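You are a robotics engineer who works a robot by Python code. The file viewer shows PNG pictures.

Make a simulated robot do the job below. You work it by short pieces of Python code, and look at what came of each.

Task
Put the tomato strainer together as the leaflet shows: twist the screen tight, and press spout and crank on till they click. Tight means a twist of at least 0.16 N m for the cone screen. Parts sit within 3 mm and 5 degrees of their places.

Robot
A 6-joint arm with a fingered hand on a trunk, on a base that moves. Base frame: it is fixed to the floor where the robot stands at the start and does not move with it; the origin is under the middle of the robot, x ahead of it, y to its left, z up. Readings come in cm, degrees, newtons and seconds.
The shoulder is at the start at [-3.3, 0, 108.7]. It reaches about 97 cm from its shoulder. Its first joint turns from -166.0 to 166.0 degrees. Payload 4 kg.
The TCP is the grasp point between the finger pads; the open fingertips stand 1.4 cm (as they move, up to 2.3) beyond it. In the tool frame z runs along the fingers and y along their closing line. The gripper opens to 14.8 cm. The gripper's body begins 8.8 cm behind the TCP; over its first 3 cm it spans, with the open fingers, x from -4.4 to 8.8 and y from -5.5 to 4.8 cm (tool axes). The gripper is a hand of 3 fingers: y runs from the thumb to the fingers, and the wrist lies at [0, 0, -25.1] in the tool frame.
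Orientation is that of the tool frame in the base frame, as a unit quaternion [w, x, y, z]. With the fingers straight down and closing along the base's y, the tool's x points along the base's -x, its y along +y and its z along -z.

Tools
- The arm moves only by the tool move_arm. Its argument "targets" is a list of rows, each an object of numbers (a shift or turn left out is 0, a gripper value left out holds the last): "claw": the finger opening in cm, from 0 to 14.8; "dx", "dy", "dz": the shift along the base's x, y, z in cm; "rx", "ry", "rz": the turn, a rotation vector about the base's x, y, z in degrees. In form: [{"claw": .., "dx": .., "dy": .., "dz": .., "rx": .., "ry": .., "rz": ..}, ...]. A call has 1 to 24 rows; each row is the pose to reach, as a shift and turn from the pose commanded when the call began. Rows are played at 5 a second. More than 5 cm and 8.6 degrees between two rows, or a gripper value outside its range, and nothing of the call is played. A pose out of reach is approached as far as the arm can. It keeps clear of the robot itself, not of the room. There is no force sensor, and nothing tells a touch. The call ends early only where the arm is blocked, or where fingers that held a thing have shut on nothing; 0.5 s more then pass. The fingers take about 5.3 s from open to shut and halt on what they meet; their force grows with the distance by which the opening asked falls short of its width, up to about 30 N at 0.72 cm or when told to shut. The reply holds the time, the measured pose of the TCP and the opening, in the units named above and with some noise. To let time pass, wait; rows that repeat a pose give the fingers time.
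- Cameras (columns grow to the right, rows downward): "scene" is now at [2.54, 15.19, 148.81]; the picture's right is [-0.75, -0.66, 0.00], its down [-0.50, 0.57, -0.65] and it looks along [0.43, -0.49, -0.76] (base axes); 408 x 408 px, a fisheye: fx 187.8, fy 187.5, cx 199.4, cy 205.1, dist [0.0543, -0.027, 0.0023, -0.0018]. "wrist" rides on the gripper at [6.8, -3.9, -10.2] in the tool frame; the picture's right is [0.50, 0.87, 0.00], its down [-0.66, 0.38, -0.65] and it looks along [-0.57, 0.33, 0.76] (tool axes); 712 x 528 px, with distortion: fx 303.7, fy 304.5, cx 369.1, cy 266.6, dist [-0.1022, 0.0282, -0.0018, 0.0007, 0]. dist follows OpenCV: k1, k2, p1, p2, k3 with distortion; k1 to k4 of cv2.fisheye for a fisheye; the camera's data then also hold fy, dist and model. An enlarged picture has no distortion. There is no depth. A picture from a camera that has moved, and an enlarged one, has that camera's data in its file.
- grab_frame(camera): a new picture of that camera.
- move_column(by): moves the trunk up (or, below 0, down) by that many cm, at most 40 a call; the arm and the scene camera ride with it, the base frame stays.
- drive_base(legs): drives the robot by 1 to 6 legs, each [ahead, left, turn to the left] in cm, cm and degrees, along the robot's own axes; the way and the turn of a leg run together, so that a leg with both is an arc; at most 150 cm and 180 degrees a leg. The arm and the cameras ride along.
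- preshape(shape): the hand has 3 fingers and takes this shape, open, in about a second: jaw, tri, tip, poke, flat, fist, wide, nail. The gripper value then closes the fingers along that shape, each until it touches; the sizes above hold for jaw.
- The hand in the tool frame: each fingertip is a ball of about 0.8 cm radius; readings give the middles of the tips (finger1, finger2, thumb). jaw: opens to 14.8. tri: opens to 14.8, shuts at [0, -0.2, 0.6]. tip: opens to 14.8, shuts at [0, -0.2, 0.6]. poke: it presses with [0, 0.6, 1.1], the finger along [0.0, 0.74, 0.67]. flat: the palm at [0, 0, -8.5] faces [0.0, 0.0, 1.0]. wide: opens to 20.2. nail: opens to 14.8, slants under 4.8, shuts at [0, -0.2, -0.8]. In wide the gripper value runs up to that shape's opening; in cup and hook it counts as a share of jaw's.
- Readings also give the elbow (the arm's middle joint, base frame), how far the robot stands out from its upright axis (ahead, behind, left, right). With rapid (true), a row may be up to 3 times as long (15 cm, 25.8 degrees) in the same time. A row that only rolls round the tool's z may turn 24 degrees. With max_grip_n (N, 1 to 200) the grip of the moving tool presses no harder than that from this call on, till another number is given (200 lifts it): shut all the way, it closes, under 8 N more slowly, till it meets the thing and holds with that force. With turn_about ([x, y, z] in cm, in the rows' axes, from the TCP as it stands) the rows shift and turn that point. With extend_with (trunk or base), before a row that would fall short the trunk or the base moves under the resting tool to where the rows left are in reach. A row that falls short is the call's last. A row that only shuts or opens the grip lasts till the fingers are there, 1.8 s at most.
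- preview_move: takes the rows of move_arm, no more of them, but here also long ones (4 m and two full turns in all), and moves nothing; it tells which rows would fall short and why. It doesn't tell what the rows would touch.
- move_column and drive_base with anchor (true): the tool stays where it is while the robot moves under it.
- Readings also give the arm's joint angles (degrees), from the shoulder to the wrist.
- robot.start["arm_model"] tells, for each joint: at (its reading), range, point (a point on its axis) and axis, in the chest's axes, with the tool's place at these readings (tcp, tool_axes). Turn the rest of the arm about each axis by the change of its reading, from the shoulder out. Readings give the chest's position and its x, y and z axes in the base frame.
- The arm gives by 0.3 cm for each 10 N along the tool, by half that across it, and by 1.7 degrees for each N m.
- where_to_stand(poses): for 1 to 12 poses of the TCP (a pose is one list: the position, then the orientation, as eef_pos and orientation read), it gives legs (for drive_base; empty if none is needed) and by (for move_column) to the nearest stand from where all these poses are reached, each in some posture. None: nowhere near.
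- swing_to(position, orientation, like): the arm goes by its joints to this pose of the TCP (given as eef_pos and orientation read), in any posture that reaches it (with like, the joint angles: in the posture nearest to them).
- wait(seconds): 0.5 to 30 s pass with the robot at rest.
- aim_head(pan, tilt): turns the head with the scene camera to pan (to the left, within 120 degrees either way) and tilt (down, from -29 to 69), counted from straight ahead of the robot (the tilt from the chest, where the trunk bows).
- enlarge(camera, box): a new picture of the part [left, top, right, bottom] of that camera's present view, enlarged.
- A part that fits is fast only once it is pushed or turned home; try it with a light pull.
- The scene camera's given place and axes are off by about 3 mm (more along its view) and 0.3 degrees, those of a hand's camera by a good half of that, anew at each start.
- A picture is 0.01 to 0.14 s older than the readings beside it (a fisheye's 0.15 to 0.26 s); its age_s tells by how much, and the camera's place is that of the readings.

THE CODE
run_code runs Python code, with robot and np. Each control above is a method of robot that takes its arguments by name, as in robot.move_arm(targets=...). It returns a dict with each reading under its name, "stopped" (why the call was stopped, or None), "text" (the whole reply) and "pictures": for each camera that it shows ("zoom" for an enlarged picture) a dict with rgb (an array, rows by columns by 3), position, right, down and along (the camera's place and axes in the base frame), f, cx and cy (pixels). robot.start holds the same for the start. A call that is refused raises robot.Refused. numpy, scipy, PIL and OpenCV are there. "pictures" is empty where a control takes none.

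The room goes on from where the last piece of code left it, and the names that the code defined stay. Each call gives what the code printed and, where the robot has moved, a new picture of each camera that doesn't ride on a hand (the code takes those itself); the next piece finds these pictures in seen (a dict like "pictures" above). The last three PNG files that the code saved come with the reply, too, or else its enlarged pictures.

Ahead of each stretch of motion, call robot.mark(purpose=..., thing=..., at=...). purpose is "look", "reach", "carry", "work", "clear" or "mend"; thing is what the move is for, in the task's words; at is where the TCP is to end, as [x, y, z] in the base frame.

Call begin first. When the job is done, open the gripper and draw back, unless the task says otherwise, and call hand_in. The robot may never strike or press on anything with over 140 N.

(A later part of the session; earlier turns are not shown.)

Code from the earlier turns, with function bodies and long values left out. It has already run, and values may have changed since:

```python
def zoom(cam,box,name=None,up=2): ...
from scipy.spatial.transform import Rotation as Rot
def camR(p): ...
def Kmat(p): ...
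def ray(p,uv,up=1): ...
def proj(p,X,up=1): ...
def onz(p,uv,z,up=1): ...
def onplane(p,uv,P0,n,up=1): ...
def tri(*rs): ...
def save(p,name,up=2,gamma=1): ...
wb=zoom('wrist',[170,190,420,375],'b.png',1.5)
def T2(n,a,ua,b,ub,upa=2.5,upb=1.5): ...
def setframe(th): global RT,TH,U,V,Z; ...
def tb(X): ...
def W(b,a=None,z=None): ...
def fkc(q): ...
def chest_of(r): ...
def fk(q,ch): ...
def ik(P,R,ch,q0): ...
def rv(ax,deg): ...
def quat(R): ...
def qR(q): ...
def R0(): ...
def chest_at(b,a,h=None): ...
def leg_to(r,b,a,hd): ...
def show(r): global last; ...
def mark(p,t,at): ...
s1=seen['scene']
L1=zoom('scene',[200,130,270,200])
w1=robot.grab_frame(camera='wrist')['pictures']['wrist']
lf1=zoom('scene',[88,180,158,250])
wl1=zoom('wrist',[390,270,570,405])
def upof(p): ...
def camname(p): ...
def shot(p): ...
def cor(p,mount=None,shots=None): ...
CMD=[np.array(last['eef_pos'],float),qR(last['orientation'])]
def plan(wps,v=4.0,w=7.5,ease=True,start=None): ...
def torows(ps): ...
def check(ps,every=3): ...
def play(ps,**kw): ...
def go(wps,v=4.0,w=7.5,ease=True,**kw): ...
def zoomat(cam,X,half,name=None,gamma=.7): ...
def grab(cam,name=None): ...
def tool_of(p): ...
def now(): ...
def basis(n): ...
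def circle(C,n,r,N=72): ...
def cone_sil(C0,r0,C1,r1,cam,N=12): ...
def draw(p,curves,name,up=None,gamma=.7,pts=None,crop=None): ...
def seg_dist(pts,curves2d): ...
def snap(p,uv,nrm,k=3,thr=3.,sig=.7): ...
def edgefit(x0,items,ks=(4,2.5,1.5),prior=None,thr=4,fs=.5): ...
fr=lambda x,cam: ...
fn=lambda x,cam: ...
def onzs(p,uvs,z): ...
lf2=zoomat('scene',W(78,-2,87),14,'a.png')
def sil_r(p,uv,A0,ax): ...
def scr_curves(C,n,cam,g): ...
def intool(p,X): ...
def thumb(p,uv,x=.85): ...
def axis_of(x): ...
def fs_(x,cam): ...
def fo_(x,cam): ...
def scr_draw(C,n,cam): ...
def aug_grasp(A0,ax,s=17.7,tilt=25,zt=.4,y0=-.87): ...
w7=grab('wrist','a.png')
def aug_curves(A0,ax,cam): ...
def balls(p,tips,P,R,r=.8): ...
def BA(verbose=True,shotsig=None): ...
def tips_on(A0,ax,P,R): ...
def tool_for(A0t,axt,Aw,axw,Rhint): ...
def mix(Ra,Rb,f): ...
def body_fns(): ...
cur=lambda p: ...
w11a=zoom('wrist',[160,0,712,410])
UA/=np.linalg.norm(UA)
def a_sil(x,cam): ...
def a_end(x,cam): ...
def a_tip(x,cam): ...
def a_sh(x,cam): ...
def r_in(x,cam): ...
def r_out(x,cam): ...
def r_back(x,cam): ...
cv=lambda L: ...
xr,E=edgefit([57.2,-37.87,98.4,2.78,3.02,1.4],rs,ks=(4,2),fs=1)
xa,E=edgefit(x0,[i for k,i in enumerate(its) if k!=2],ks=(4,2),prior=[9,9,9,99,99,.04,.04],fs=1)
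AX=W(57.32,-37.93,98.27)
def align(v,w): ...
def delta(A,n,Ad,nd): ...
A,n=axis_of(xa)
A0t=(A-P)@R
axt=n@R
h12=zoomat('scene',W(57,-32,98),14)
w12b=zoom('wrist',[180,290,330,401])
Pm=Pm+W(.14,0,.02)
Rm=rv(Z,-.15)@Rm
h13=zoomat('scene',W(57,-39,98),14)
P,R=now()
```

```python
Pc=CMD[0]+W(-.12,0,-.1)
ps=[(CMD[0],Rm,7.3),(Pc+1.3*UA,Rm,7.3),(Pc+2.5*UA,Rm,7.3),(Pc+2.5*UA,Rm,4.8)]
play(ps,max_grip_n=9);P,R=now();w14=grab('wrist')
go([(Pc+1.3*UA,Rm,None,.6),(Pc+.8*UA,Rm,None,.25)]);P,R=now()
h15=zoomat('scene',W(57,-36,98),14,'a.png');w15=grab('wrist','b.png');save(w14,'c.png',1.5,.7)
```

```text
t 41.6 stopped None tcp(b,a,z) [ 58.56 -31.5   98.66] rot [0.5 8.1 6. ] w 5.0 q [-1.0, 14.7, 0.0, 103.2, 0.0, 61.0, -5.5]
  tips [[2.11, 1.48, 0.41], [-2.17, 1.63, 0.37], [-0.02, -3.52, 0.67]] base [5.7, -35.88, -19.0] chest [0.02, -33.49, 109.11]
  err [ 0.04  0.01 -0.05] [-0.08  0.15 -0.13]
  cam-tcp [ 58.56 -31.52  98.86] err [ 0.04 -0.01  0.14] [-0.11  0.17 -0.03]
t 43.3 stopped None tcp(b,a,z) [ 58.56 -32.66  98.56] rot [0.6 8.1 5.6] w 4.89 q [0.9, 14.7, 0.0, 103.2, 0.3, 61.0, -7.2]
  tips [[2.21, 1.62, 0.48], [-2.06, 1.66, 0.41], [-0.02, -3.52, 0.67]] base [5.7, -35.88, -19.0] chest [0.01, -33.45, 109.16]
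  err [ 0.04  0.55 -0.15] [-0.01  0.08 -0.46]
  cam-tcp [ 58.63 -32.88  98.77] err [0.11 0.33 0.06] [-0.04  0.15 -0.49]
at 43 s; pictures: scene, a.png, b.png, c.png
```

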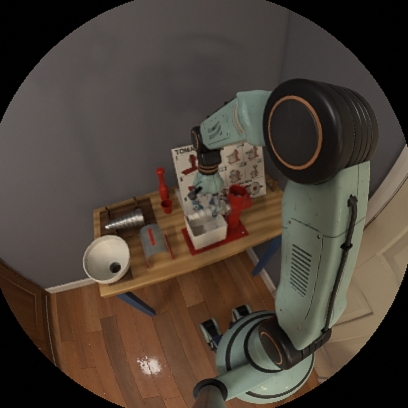

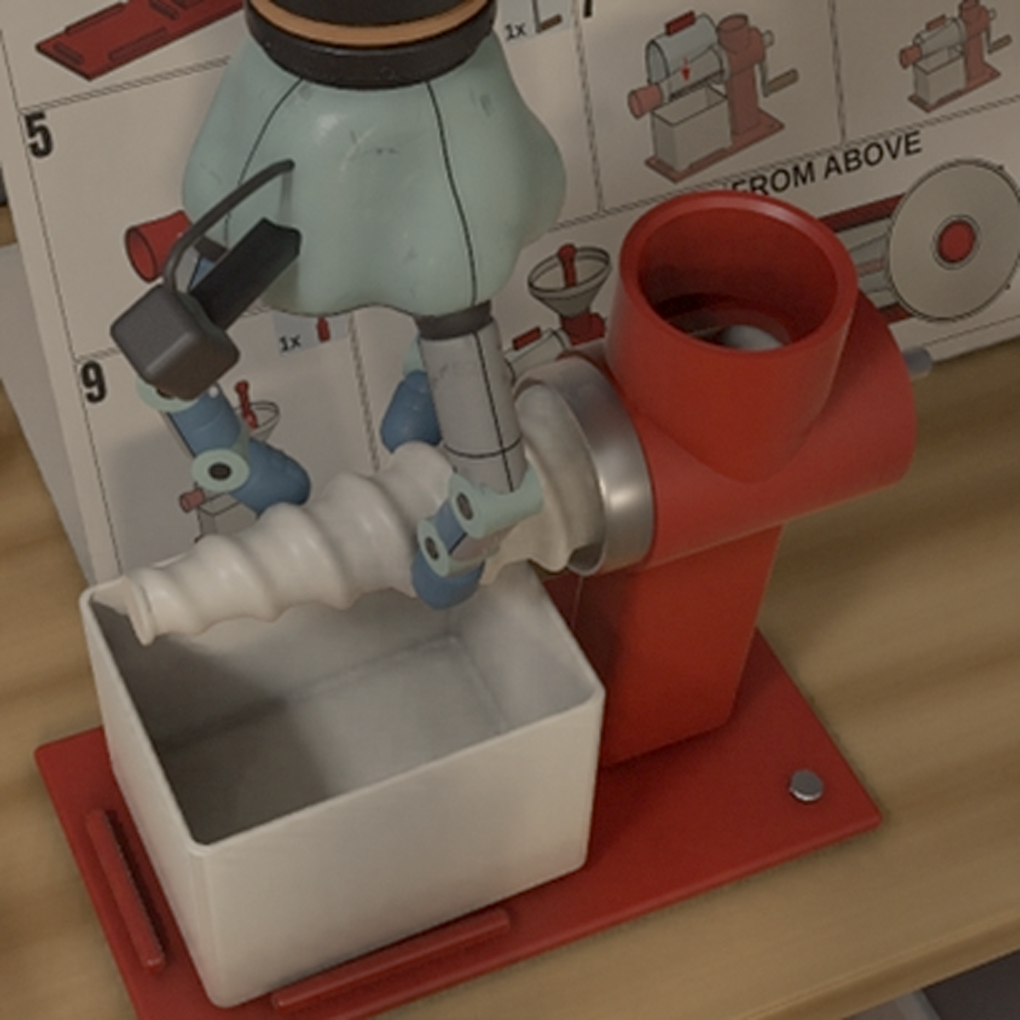

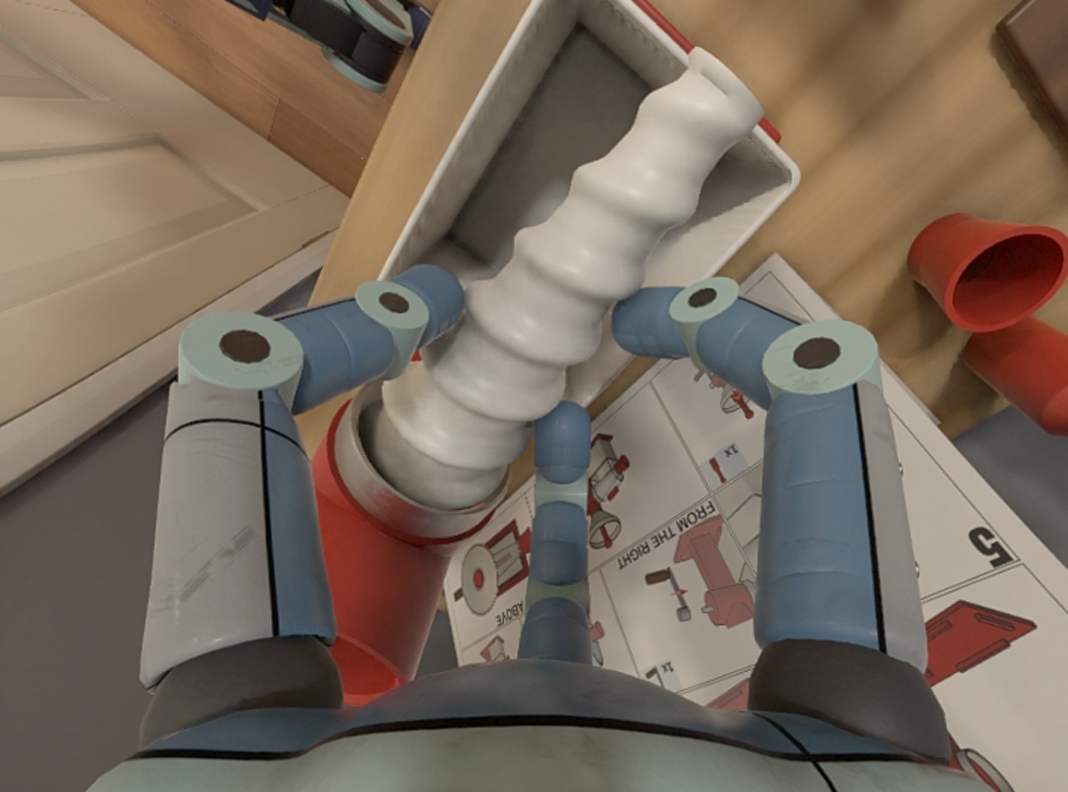

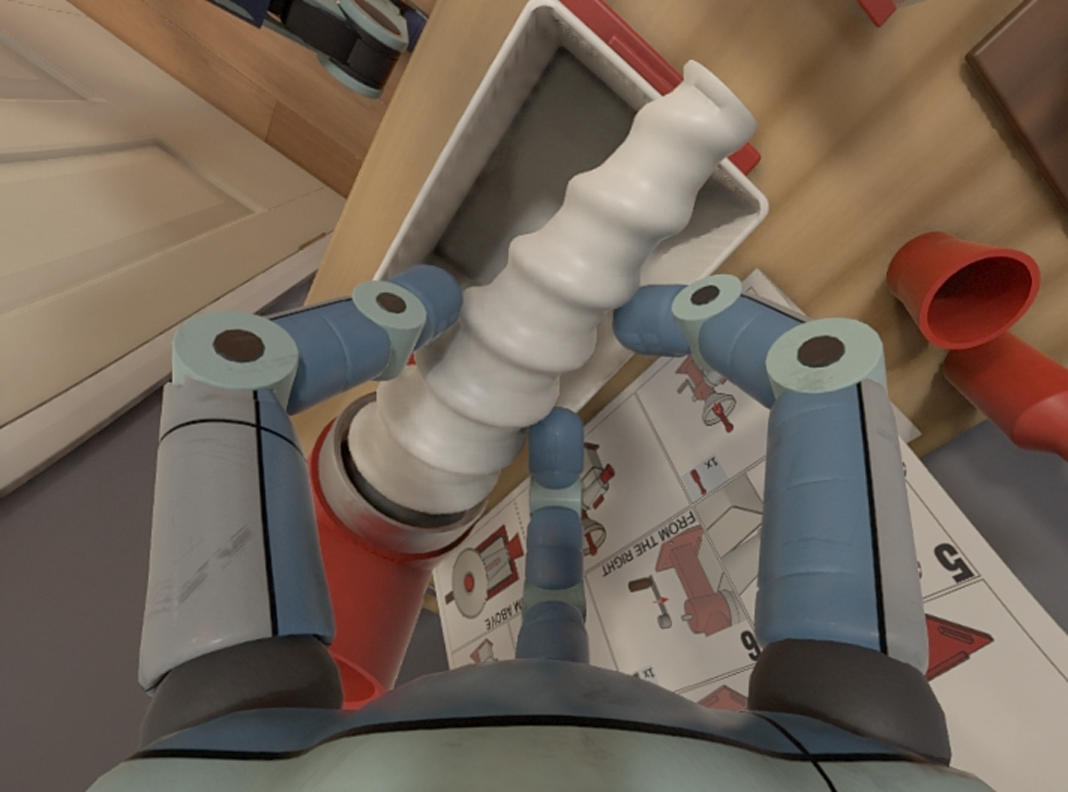

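```python
X,e=tri(ray(cor(w15),(729,84),1.5),ray(cor(h15),(137,608),2.5));print('auger tip',tb(X),e)
print('shaft tip',sil_r(h15,(927,360),AX,UA))
w15a=zoom('wrist',[560,110,712,223]);save(w15a,'c.png',1.5,.7)
print('leaflet top L',tb(tri(ray(cor(s1),(171,149),1),ray(cor(w1),(592,648),1.5))[0]),'top R',tb(tri(ray(cor(L1),(862,68),2.5),ray(cor(w1),(296,577),1.5))[0]))
xs,E=edgefit([72.9,-9.7,87.55,.3,0,3.15,1.82,3.7],[(lf1,fs_),(lf2,fs_),(wb,fs_),(wl1,fs_),(wl1,fo_),(w7,fs_,lambda u,v:(v<270)&(v>90)),(w11a,fo_)],ks=(4,2.5,1.5))
C,n=axis_of(xs)
draw(w7,scr_draw(C,n,cor(w7)['position']),'a.png',pts=E[5]);draw(w11a,scr_draw(C,n,cor(w11a)['position']),'b.png',pts=E[6]);
```

```text
auger tip [ 57.691 -25.252  97.811] [0.09, 0.09]
shaft tip (-12.45, -0.22)
leaflet top L [ 83.494 -27.684 108.844] top R [ 80.94  -68.174 109.778]
fit [72.788 -9.74  87.6    1.266 -0.579  3.157  1.849  3.666] [(40, 0.17), (40, 0.2), (39, 0.75), (39, 0.61), (72, 0.3), (19, 0.26), (51, 0.63)]
at 43 s; pictures: c.png, a.png, b.png
```

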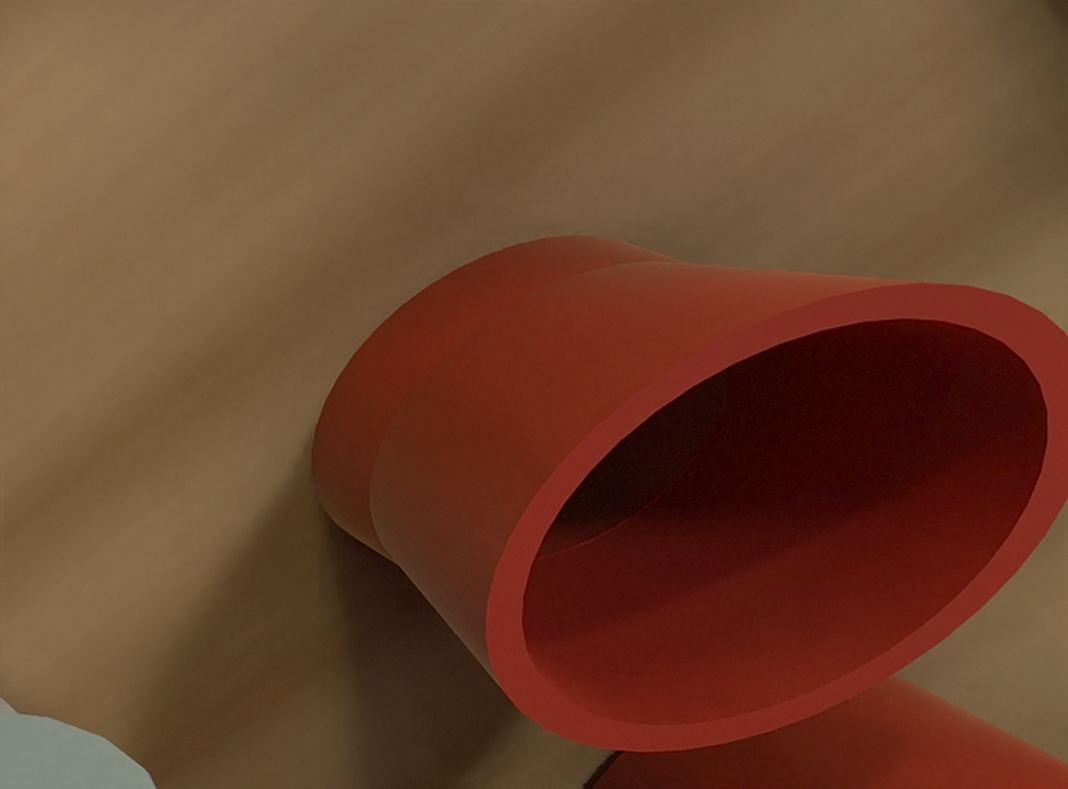

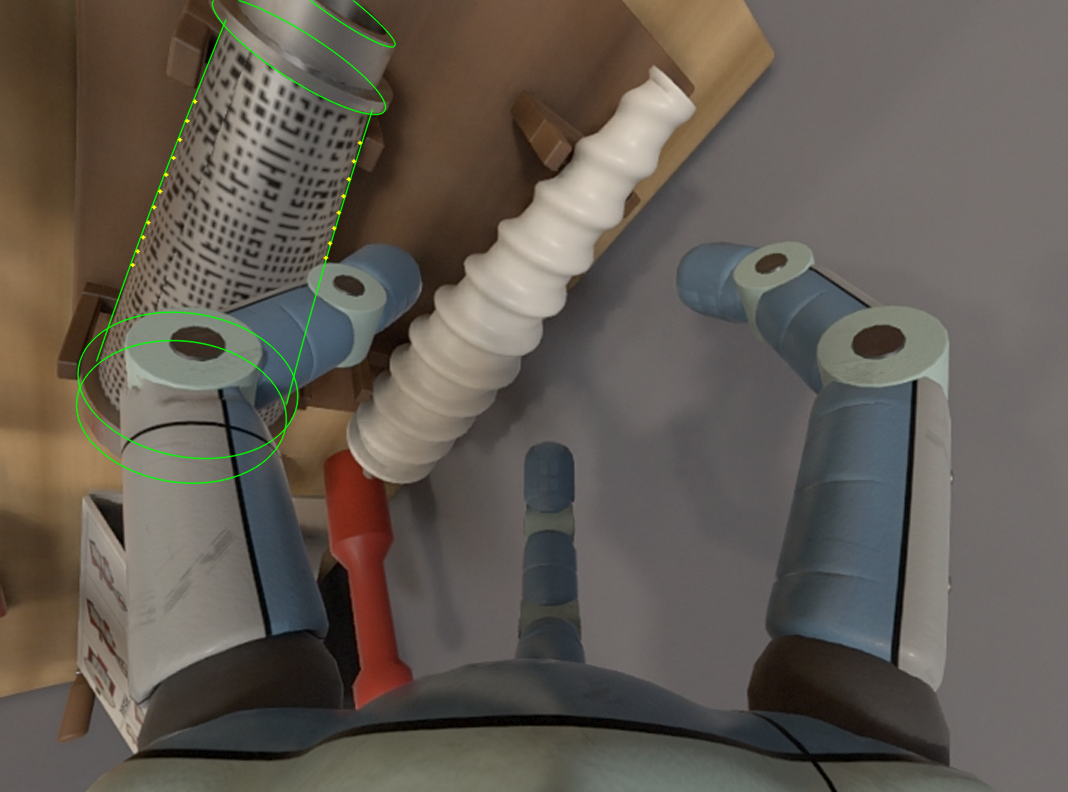

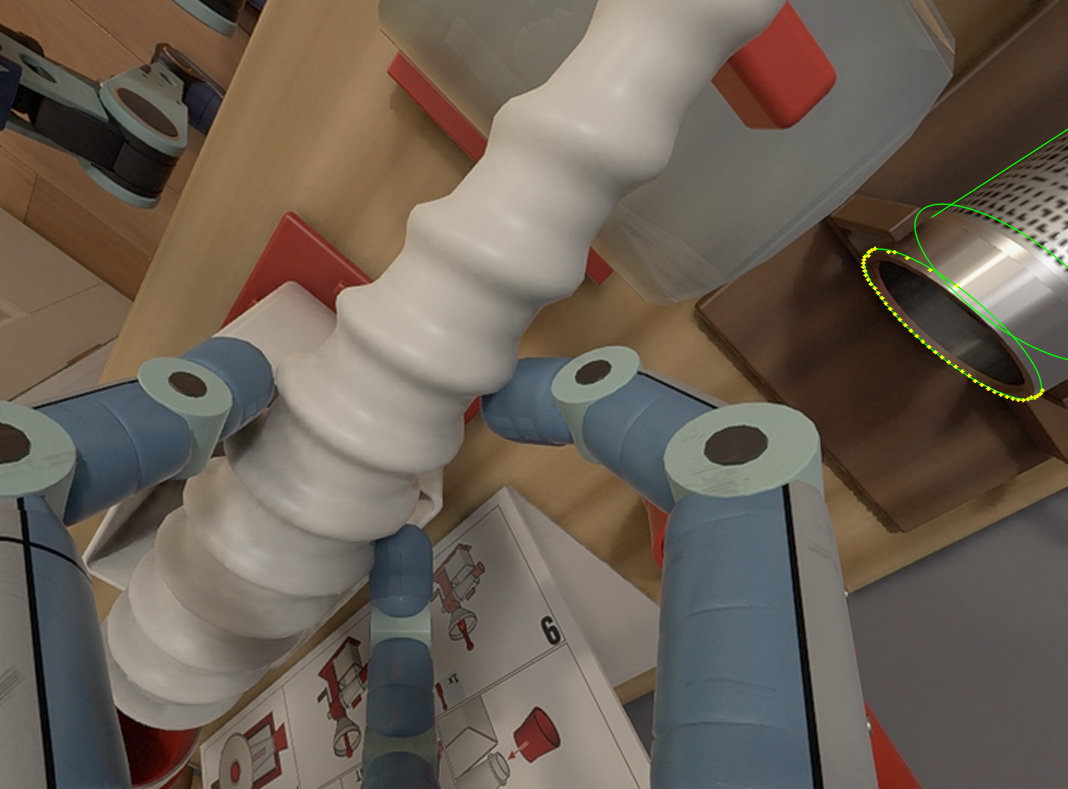

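```python
S0,sx=axis_of([72.82,-9.75,87.56,.9,-.3])
Rs=rv(Z,7-.9)@R0();Ps=S0+7.4*sx-Rs@np.array([0,-1.3,.1]);print(tb(Ps))
mark('clear','auger (spiral)',CMD[0]+W(0,.6,4.5))
Pr=CMD[0]+.45*UA
play([(Pr,Rm,None),(Pr,Rm,7.6),(Pr+W(.2,0,1.6),Rm,7.6),(Pr+W(.6,.3,4.2),Rm,7.6)])
mark('reach','cone screen',Ps)
go([(W(67,-14,102),mix(Rm,Rs,.6),9.6),(Ps+W(0,0,6.5),Rs,9.6)]);P,R=now()
w16=grab('wrist');wz16=zoom('wrist',[230,30,560,275])
xs,E=edgefit([72.82,-9.75,87.56,.9,-.3,3.15,1.83,3.7],[(lf1,fs_),(lf2,fs_),(wb,fs_),(wl1,fs_),(wl1,fo_),(w7,fs_,lambda u,v:(v<270)&(v>90)),(w16,fs_)],ks=(4,2.5,1.5))
C,n=axis_of(xs);draw(w16,scr_draw(C,n,cor(w16)['position']),'a.png',pts=E[6]);
```

```text
[74.229 -2.213 87.621]
t 45.1 stopped None tcp(b,a,z) [ 59.06 -32.58 102.93] rot [0.6 8.1 6. ] w 7.6 q [0.3, 12.5, 0.0, 98.9, -0.1, 67.5, -6.8]
  tips [[4.0, 2.18, 0.62], [-3.99, 2.32, 0.55], [0.01, -4.65, 0.56]] base [5.7, -35.88, -19.0] chest [0.01, -33.48, 109.11]
  err [-0.06 -0.13  0.02] [ 0.01  0.08 -0.14]
t 47.9 stopped None tcp(b,a,z) [74.19 -2.07 93.93] rot [-0.1  0.1  6. ] w 9.53 q [-27.6, 48.8, 0.0, 50.5, -4.6, 72.7, 22.2]
  tips [[4.87, 2.83, 0.57], [-4.8, 2.83, 0.61], [0.01, -5.61, 0.62]] base [5.7, -35.88, -19.0] chest [-0.0, -33.49, 109.12]
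  err [-0.04  0.15 -0.19] [-0.1   0.06 -0.1 ]
  cam-tcp [74.34 -2.19 94.13] err [0.11 0.03 0.01] [-0.24 -0.04 -0.08]
fit [72.95  -9.523 87.437  0.551  0.074  3.174  1.829  3.699] [(40, 0.24), (40, 0.25), (40, 0.49), (40, 0.6), (72, 0.07), (20, 0.41), (40, 0.99)]
at 48 s; pictures: scene, a.png
```

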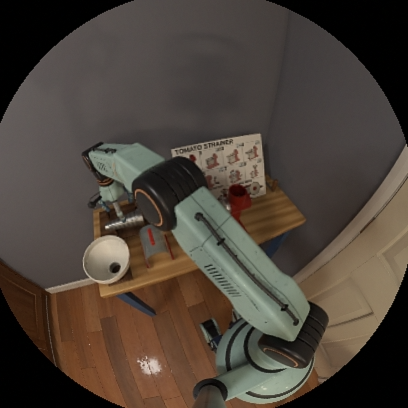

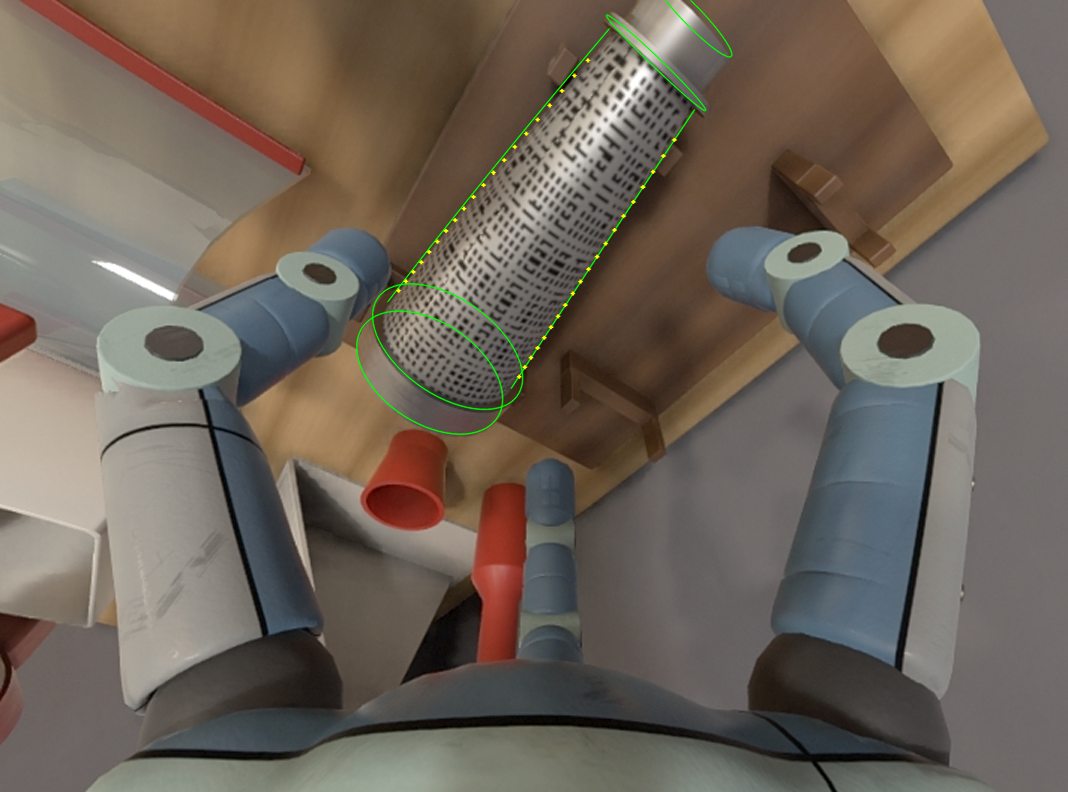

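```python
sp16=zoom('wrist',[210,275,370,394])
S0,sx=axis_of([72.98,-9.6,87.45,.5,0])
Rs=rv(Z,7-.5)@R0();Ps=S0+7.4*sx-Rs@np.array([0,-1.2,.05])+W(-.1,0,0);print(tb(Ps))
ps=plan([(Ps+W(.1,0,2.5),Rs,None,2.5),(Ps,Rs,None,1.3)])+[(Ps,Rs,6.3)]
play(ps,max_grip_n=9)
play([(Ps,Rs,5.5)],max_grip_n=18);P,R=now()
S0t=(S0-P)@R;sxt=sx@R;print(S0t,sxt)
w17=grab('wrist');draw(w17,scr_draw(S0,sx,cor(w17)['position'])+balls(w17,np.array(last['fingertips']),P,R),'a.png');
```

```text
[74.137 -2.064 87.5  ]
t 51.2 stopped None tcp(b,a,z) [74.11 -2.02 87.61] rot [-0.2 -0.   6.4] w 6.44 q [-27.3, 52.4, 0.0, 54.1, -4.8, 65.3, 22.0]
  tips [[3.12, 2.08, 0.46], [-2.96, 2.05, 0.52], [0.02, -4.17, 0.64]] base [5.7, -35.88, -19.0] chest [0.01, -33.48, 109.11]
  err [-0.03  0.05  0.11] [-0.16 -0.04 -0.09]
t 52.0 stopped None tcp(b,a,z) [74.13 -2.02 87.59] rot [-0.2 -0.   6.4] w 5.8 q [-27.3, 52.5, 0.0, 54.1, -4.8, 65.3, 22.1]
  tips [[1.86, 1.89, 0.33], [-1.85, 1.99, 0.12], [-0.01, -3.96, 0.68]] base [5.7, -35.88, -19.0] chest [0.02, -33.48, 109.11]
  err [-0.    0.04  0.09] [-0.16 -0.04 -0.09]
  cam-tcp [74.25 -2.2  87.66] err [ 0.11 -0.14  0.16] [-0.2   0.   -0.08]
[-7.209 -2.084  0.238] [ 0.993  0.12  -0.004]
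at 52 s; pictures: scene, a.png
```

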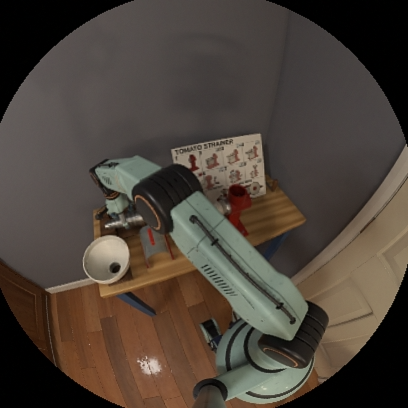

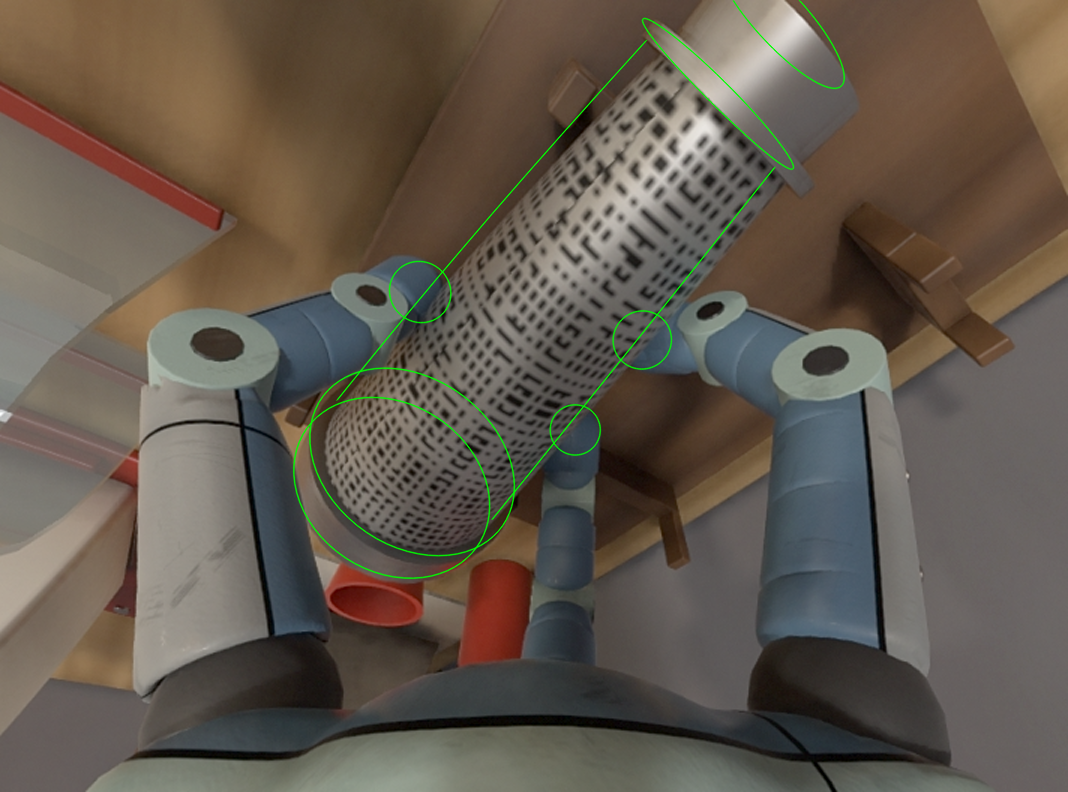

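```python
def s_cone(x,cam): C,n=axis_of(x);return cone_sil(C+2.6*n,3.165,C+13.8*n,1.795,cam,24)
def s_col(x,cam): C,n=axis_of(x);return [circle(C,n,3.7)]
def s_col2(x,cam): C,n=axis_of(x);return cone_sil(C+.2*n,3.7,C+1.6*n,3.7,cam,5)
def s_tip(x,cam): C,n=axis_of(x);return cone_sil(C+15.3*n,1.56,C+16*n,1.56,cam,4)
x1,E=edgefit([73.1,-9.65,87.45,1.3,0],[(w17,s_cone,lambda u,v:(v<260)|((u>500)&(v<300))),(w17,s_col,lambda u,v:v>520)],ks=(8,4,2),prior=[.3,.3,.1,2,.5])
C,n=axis_of(x1);S0t=(C-P)@R;sxt=n@R
Pi,Ri=tool_for(S0t,sxt,AX+14*UA,UA,rv(U,12)@rv(Z,7)@R0());print(tb(Pi))
mark('carry','cone screen',Pi-15.4*UA)
ps=plan([(Ps+W(0,0,1.2),Rs,None,1.2),(Ps+W(-.5,0,7),Rs,None,3),(W(69,-6,101),mix(Rs,Ri,.3)),(W(60.5,-14,101),mix(Rs,Ri,.85)),(Pi,Ri,None,2)],v=3.5)
play(ps);P,R=now()
w18=grab('wrist');draw(w18,scr_draw(P+R@S0t,R@sxt,cor(w18)['position']),'a.png')
h18=zoomat('scene',W(57,-22,98),17);draw(h18,scr_draw(P+R@S0t,R@sxt,cor(h18)['position'])+aug_curves(AX-12.2*UA,UA,cor(h18)['position']),'b.png');
```

```text
fit [73.067 -9.953 87.462  1.061 -0.259] [(17, 0.19), (24, 0.2)]
[ 58.477 -16.165  98.285]
t 54.9 stopped None tcp(b,a,z) [ 58.36 -16.2   98.36] rot [ 0.9 11.8  7.4] w 5.69 q [-19.0, 20.7, 0.0, 95.2, 0.7, 66.5, 10.9]
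  tips [[2.07, 1.93, 0.3], [-2.08, 2.01, 0.36], [-0.01, -3.96, 0.68]] base [5.7, -35.88, -19.0] chest [0.02, -33.48, 109.11]
  err [-0.12 -0.04  0.08] [ 0.04 -0.15  0.18]
  cam-tcp [ 58.46 -16.28  98.43] err [-0.01 -0.12  0.15] [-0.18 -0.29  0.1 ]
at 55 s; pictures: scene, a.png, b.png
```

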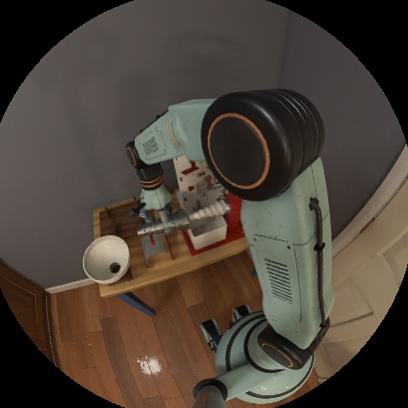

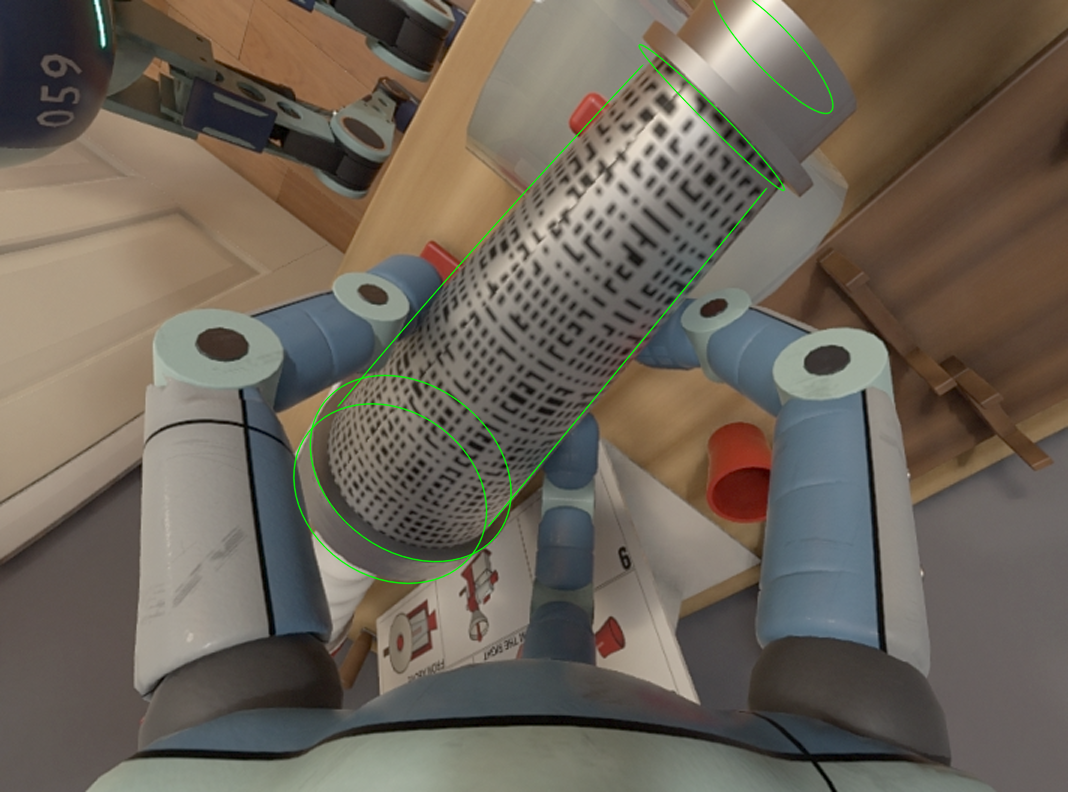

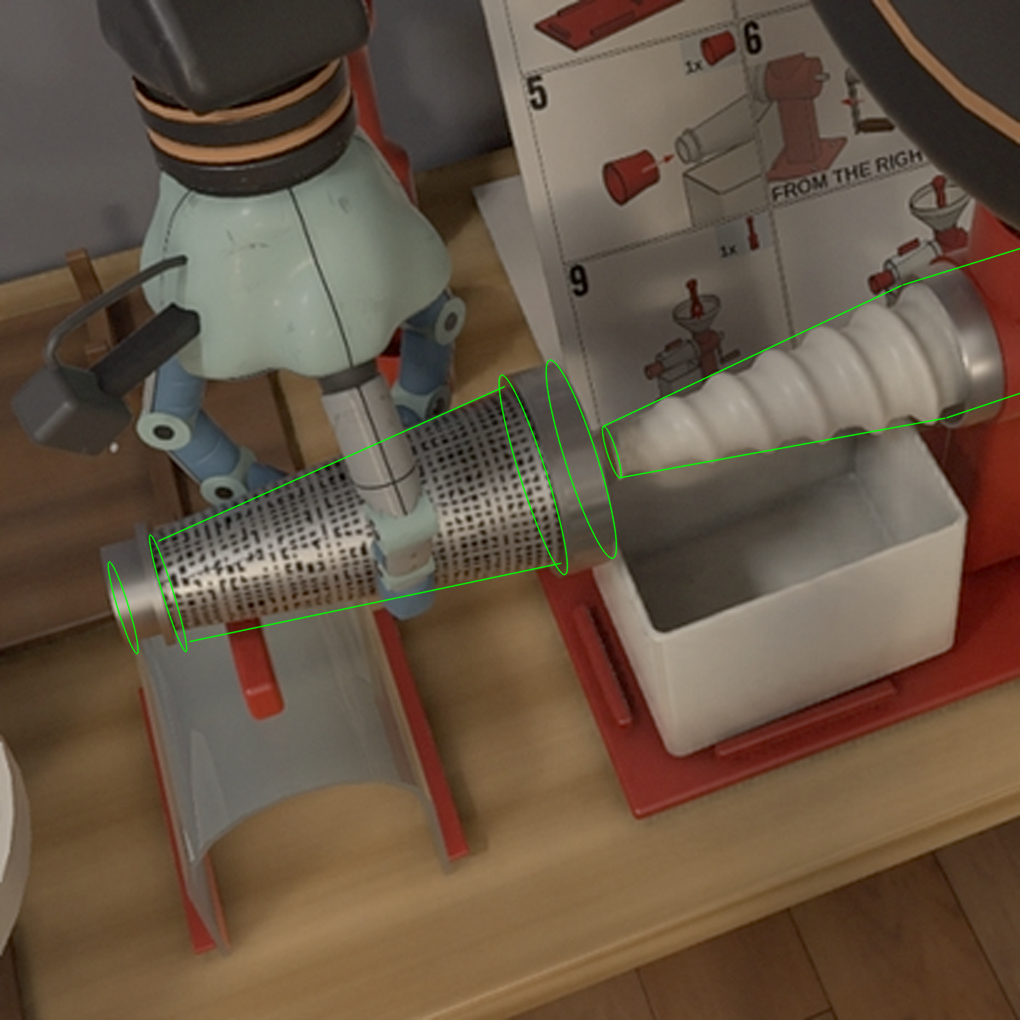

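```python
h18a=zoomat('scene',W(57,-15.5,98),10.5)
w18a=zoom('wrist',[150,0,712,416])
def s_fl(x,cam): C,n=axis_of(x);return [circle(C+x[5]*n,n,2.05)]
def s_colb(x,cam): C,n=axis_of(x);return [circle(C+x[6]*n,n,3.26)]
x2,E=edgefit([57.3,-23.6,98.1,.8,2.0,14.6,1.8],[(w18a,s_cone,lambda u,v:(v<330)|((u>450)&(v<370))),(w18a,s_col,lambda u,v:v>660),(h18a,s_cone),(h18a,s_col2),(h18a,s_tip)],ks=(7,4,2),prior=[1,1,1,5,5,.1,.1])
C,n=axis_of(x2)
draw(w18a,scr_draw(C,n,cor(w18a)['position']),'a.png',pts=np.r_[E[0],E[1]]);draw(h18a,scr_draw(C,n,cor(h18a)['position']),'b.png',pts=np.r_[E[2],E[3],E[4]]);
```

```text
fit [ 57.788 -23.597  97.691  -1.41    5.888  14.6     1.8  ] [(16, 1.09), (8, 0.9), (38, 0.48), (9, 0.79), (6, 0.99)]
at 55 s; pictures: a.png, b.png
```

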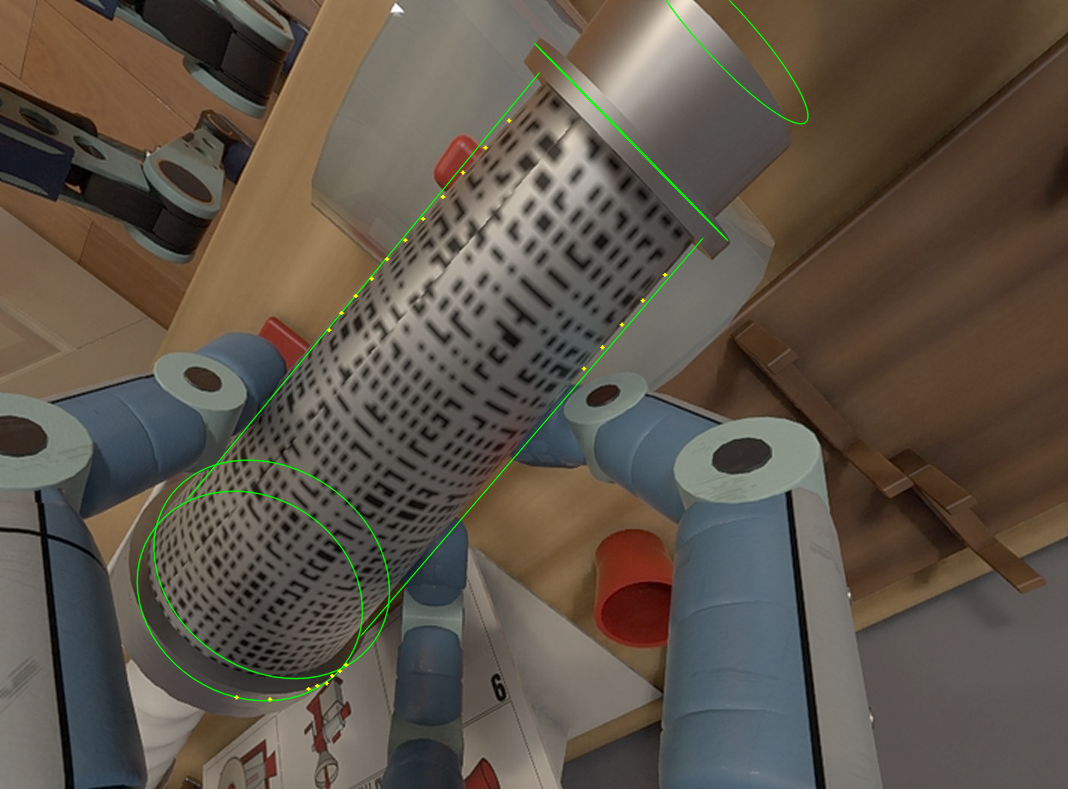

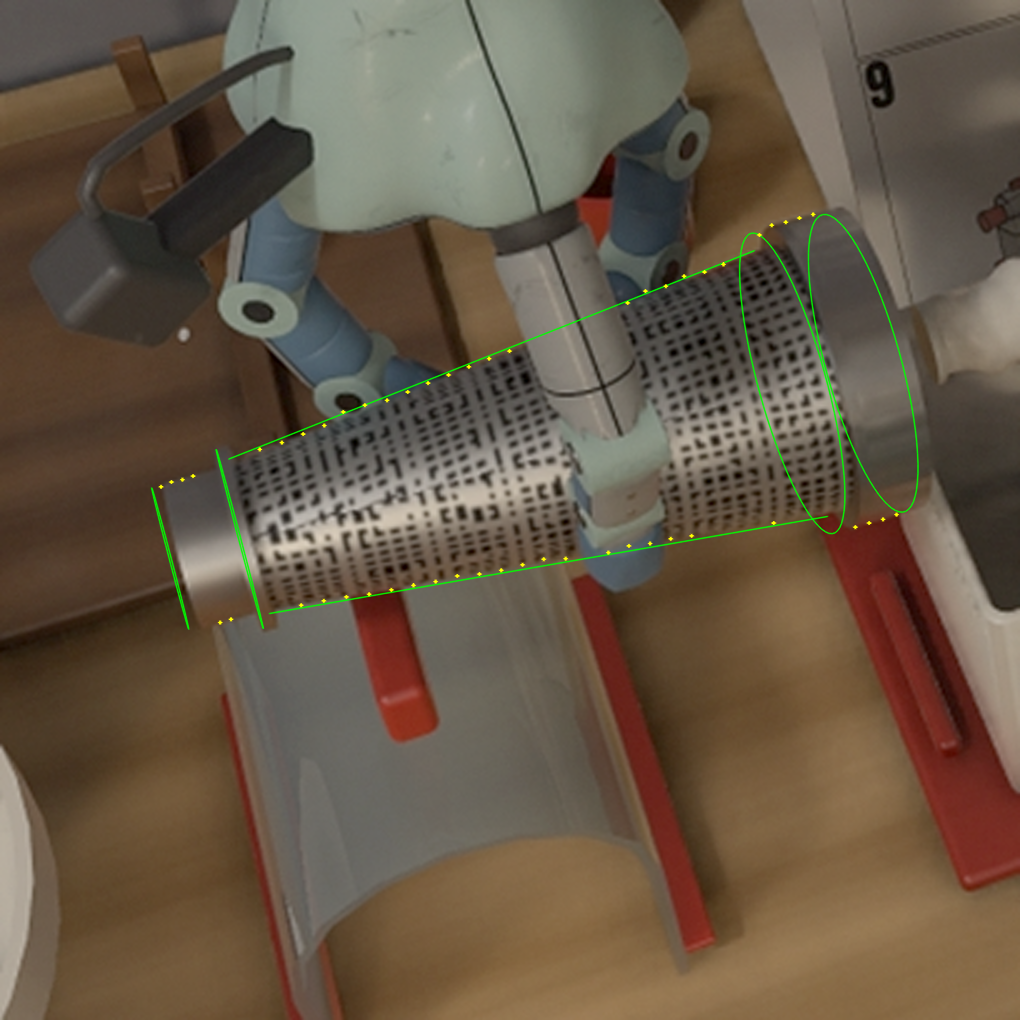

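```python
# shape: x5 collar r, x6 collar len, x7 cone r0, x8 cone r1, x9 flange s, x10 flange r, x11 tip s, x12 tip r
def g_cone(x,cam): C,n=axis_of(x);return cone_sil(C+x[6]*n,x[7],C+x[9]*n,x[8],cam,24)
def g_c0(x,cam): C,n=axis_of(x);return [circle(C,n,x[5])]
def g_c1(x,cam): C,n=axis_of(x);return [circle(C+x[6]*n,n,x[5])]
def g_cb(x,cam): C,n=axis_of(x);return [circle(C+x[6]*n,n,x[7])]
def g_cs(x,cam): C,n=axis_of(x);return cone_sil(C,x[5],C+x[6]*n,x[5],cam,5)
def g_f0(x,cam): C,n=axis_of(x);return [circle(C+x[9]*n,n,x[10])]
def g_fs(x,cam): C,n=axis_of(x);return cone_sil(C+(x[9]-.1)*n,x[10],C+(x[9]+.4)*n,x[10],cam,3)
def g_ts(x,cam): C,n=axis_of(x);return cone_sil(C+x[9]*n,x[12],C+(x[11]+.1)*n,x[12],cam,5)
def g_te(x,cam): C,n=axis_of(x);return [circle(C+x[11]*n,n,x[12])]
GS=(g_cone,g_c0,g_c1,g_cs,g_f0,g_ts,g_te)
its=[(w18a,g_cone,[(485,150),(405,243),(330,331),(270,402),(690,243),(640,301),(585,365),(520,444),(440,538),(400,585)]),
(w18a,g_f0,[(525,62),(712,259)]),(w18a,g_fs,[(532,51),(721,250)]),(w18a,g_ts,[(716,216),(790,143),(566,58),(603,2)]),(w18a,g_te,[(790,135),(750,65),(690,3)]),
(w18a,g_c0,[(150,678),(190,704),(240,717),(280,712)]),(w18a,g_c1,[(132,545),(140,600),(175,655),(230,688),(290,692),(340,665)]),(w18a,g_cb,[(152,565),(165,610),(205,655),(260,675),(315,665)]),
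(h18a,g_cone,[(240,455),(400,394),(510,351),(650,292),(765,248),(280,610),(430,585),(560,560),(700,535),(835,514)]),(h18a,g_c0,[(840,208),(880,265),(910,350),(931,450),(922,505)]),
(h18a,g_cs,[(775,225),(820,210),(855,527),(900,514)]),(h18a,g_te,[(162,490),(180,560),(198,626)]),(h18a,g_ts,[(170,484),(205,472),(205,628),(240,617)])]
x2,E=edgefit([57.3,-23.9,98.1,.8,2.5,3.7,1.8,3.26,1.72,14.55,2.05,16.15,1.56],its,ks=(4,2),prior=[9,9,9,50,50,.03,.1,.03,.03,.1,.05,.1,.03],fs=1)
allc=lambda fs,x,p:sum([f(x,cor(p)['position']) for f in fs],[])
draw(w18a,allc(GS,x2,w18a),'a.png');draw(h18a,allc(GS,x2,h18a),'b.png');
```

```text
fit [ 57.537 -23.953  98.169  -0.149   3.221   3.755   1.683   3.274   1.684  14.727   2.1    16.256   1.649] [(10, 0.72), (2, 0.21), (2, 0.12), (4, 0.46), (3, 0.71), (4, 0.44), (6, 1.0), (5, 0.6), (10, 0.56), (5, 0.29), (4, 0.75), (3, 0.53), (4, 0.35)]
at 55 s; pictures: a.png, b.png
```

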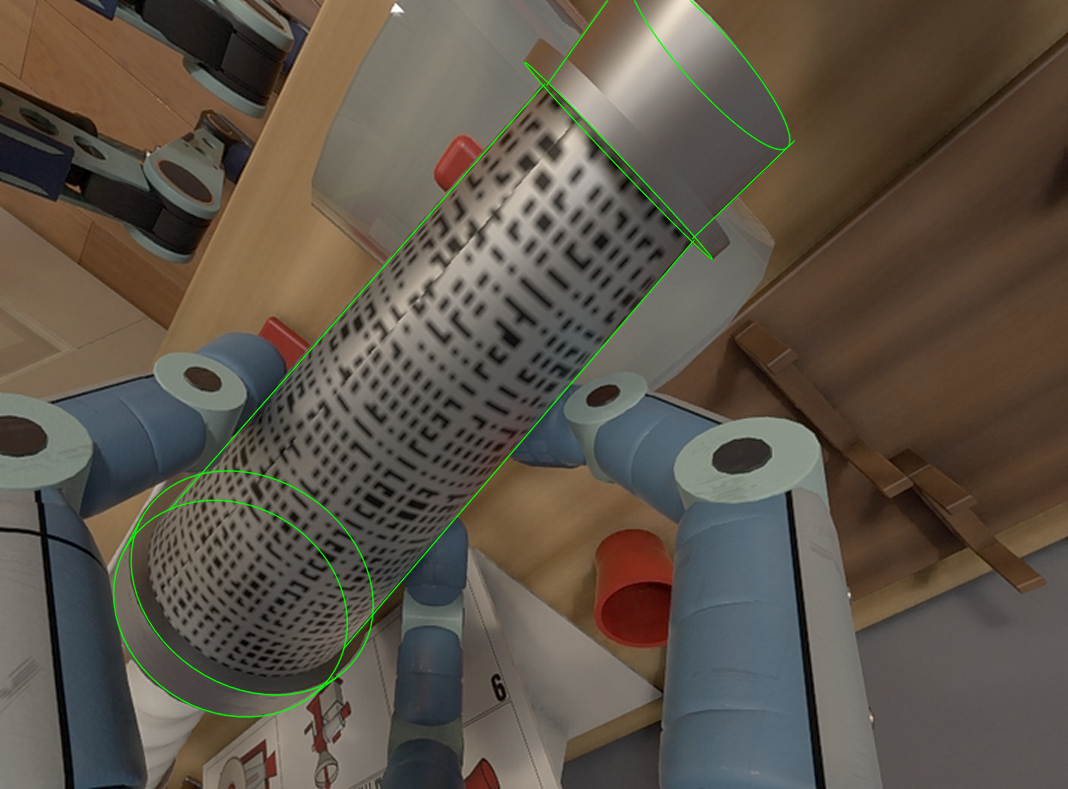

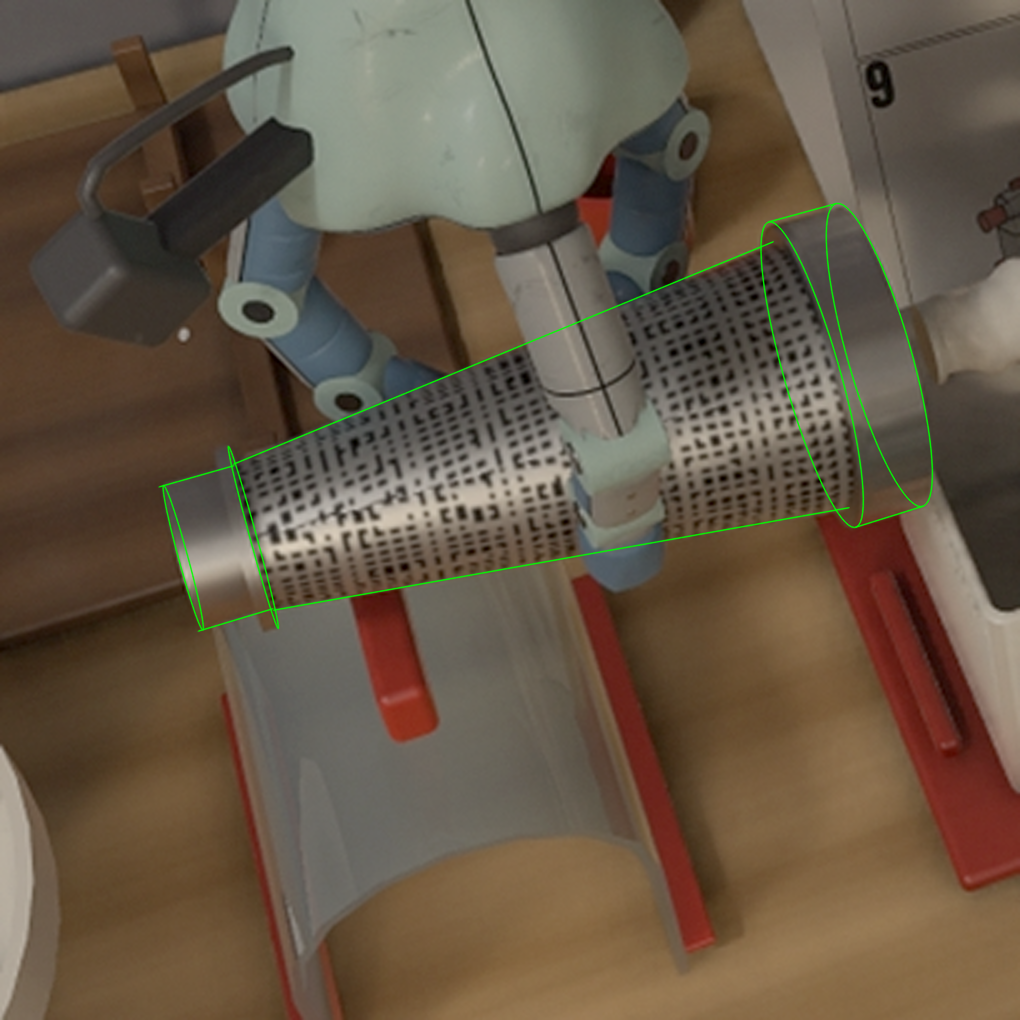

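```python
AX=W(57.3,-37.93,98.3)
C,n=axis_of(x2);P,R=now();S0t=(C-P)@R;sxt=n@R
Pm,Rm=tool_for(S0t,sxt,AX,UA,R)     # collar face at the ring's front, hand tilt 12
def scr_pose(d,ang,off=np.zeros(3)):
    Q=rv(UA,ang-12);return AX+off+d*UA+Q@(Pm-AX),Q@Rm
ps=[scr_pose(d,a)+(None,) for d,a in ((13.2,12),(11.8,12),(10.2,14),(8.6,18),(7,23),(5.4,28),(3.9,33),(2.6,37),(1.6,40),(1.0,41.5),(.7,42))]
check(ps+[scr_pose(-1.5,a)+(None,) for a in (20,0,-20,-35,-42)],4)
mark('work','cone screen',scr_pose(-1.4,42)[0])
play(ps);P,R=now()
def x_of(C,n): t=tb(n);return np.r_[tb(C),np.degrees(t[0]/t[1]),np.degrees(t[2]/t[1])]
x3=np.r_[x_of(P+R@S0t,R@sxt),x2[5:]];print(x3)
h19=zoomat('scene',W(57,-31,98),10.5);w19=zoom('wrist',[150,0,712,416])
xr[:3]=tb(AX)
draw(w19,allc(GS,x3,w19),'a.png');draw(h19,allc(GS,x3,h19)+r_out(xr,0)+r_back(xr,0),'b.png');
```

```text
cam-tcp [ 58.46 -16.28  98.43] err [-0.01 -0.12  0.15] [-0.18 -0.29  0.1 ]
0 [ 58.3 -17.1  98.1] [-19.  21.   0.  95.  -2.  67.  14.] 0.0 True wrist [ 63.4 -15.7 122.7]
4 [ 58.3 -23.3  98. ] [-11.  26.   0.  89.  -1.  79.   4.] 0.0 True wrist [ 68.  -21.9 121.1]
8 [ 58.1 -28.7  97.7] [-5. 36.  0. 77. -1. 98. -3.] 0.0 True wrist [ 74.1 -27.3 117. ]
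12 [ 58.3 -31.8  98.3] [ -3.  10.   0. 111.  -5.  50.  -1.] 0.0 True wrist [ 58.2 -30.4 123.4]
15 [ 58.  -31.8  99. ] [  -4.   -4.    0.  145. -153.   14.  150.] 0.0 True wrist [ 41.2 -30.3 117.5]
t 57.4 stopped None tcp(b,a,z) [ 58.16 -29.48  97.58] rot [-0.5 42.   7.3] w 5.69 q [-4.1, 37.8, 0.0, 75.0, -1.3, 99.8, -3.6]
  tips [[2.11, 1.99, 0.39], [-2.05, 1.93, 0.29], [-0.01, -3.96, 0.68]] base [5.7, -35.88, -19.0] chest [0.02, -33.5, 109.11]
  err [ 0.09  0.08 -0.1 ] [0.11 0.13 0.13]
  cam-tcp [ 58.15 -29.61  97.73] err [ 0.08 -0.05  0.05] [0.06 0.   0.21]
[ 57.41  -37.281  98.345   0.038   0.06    3.755   1.683   3.274   1.684  14.727   2.1    16.256   1.649]
at 57 s; pictures: scene, a.png, b.png
```

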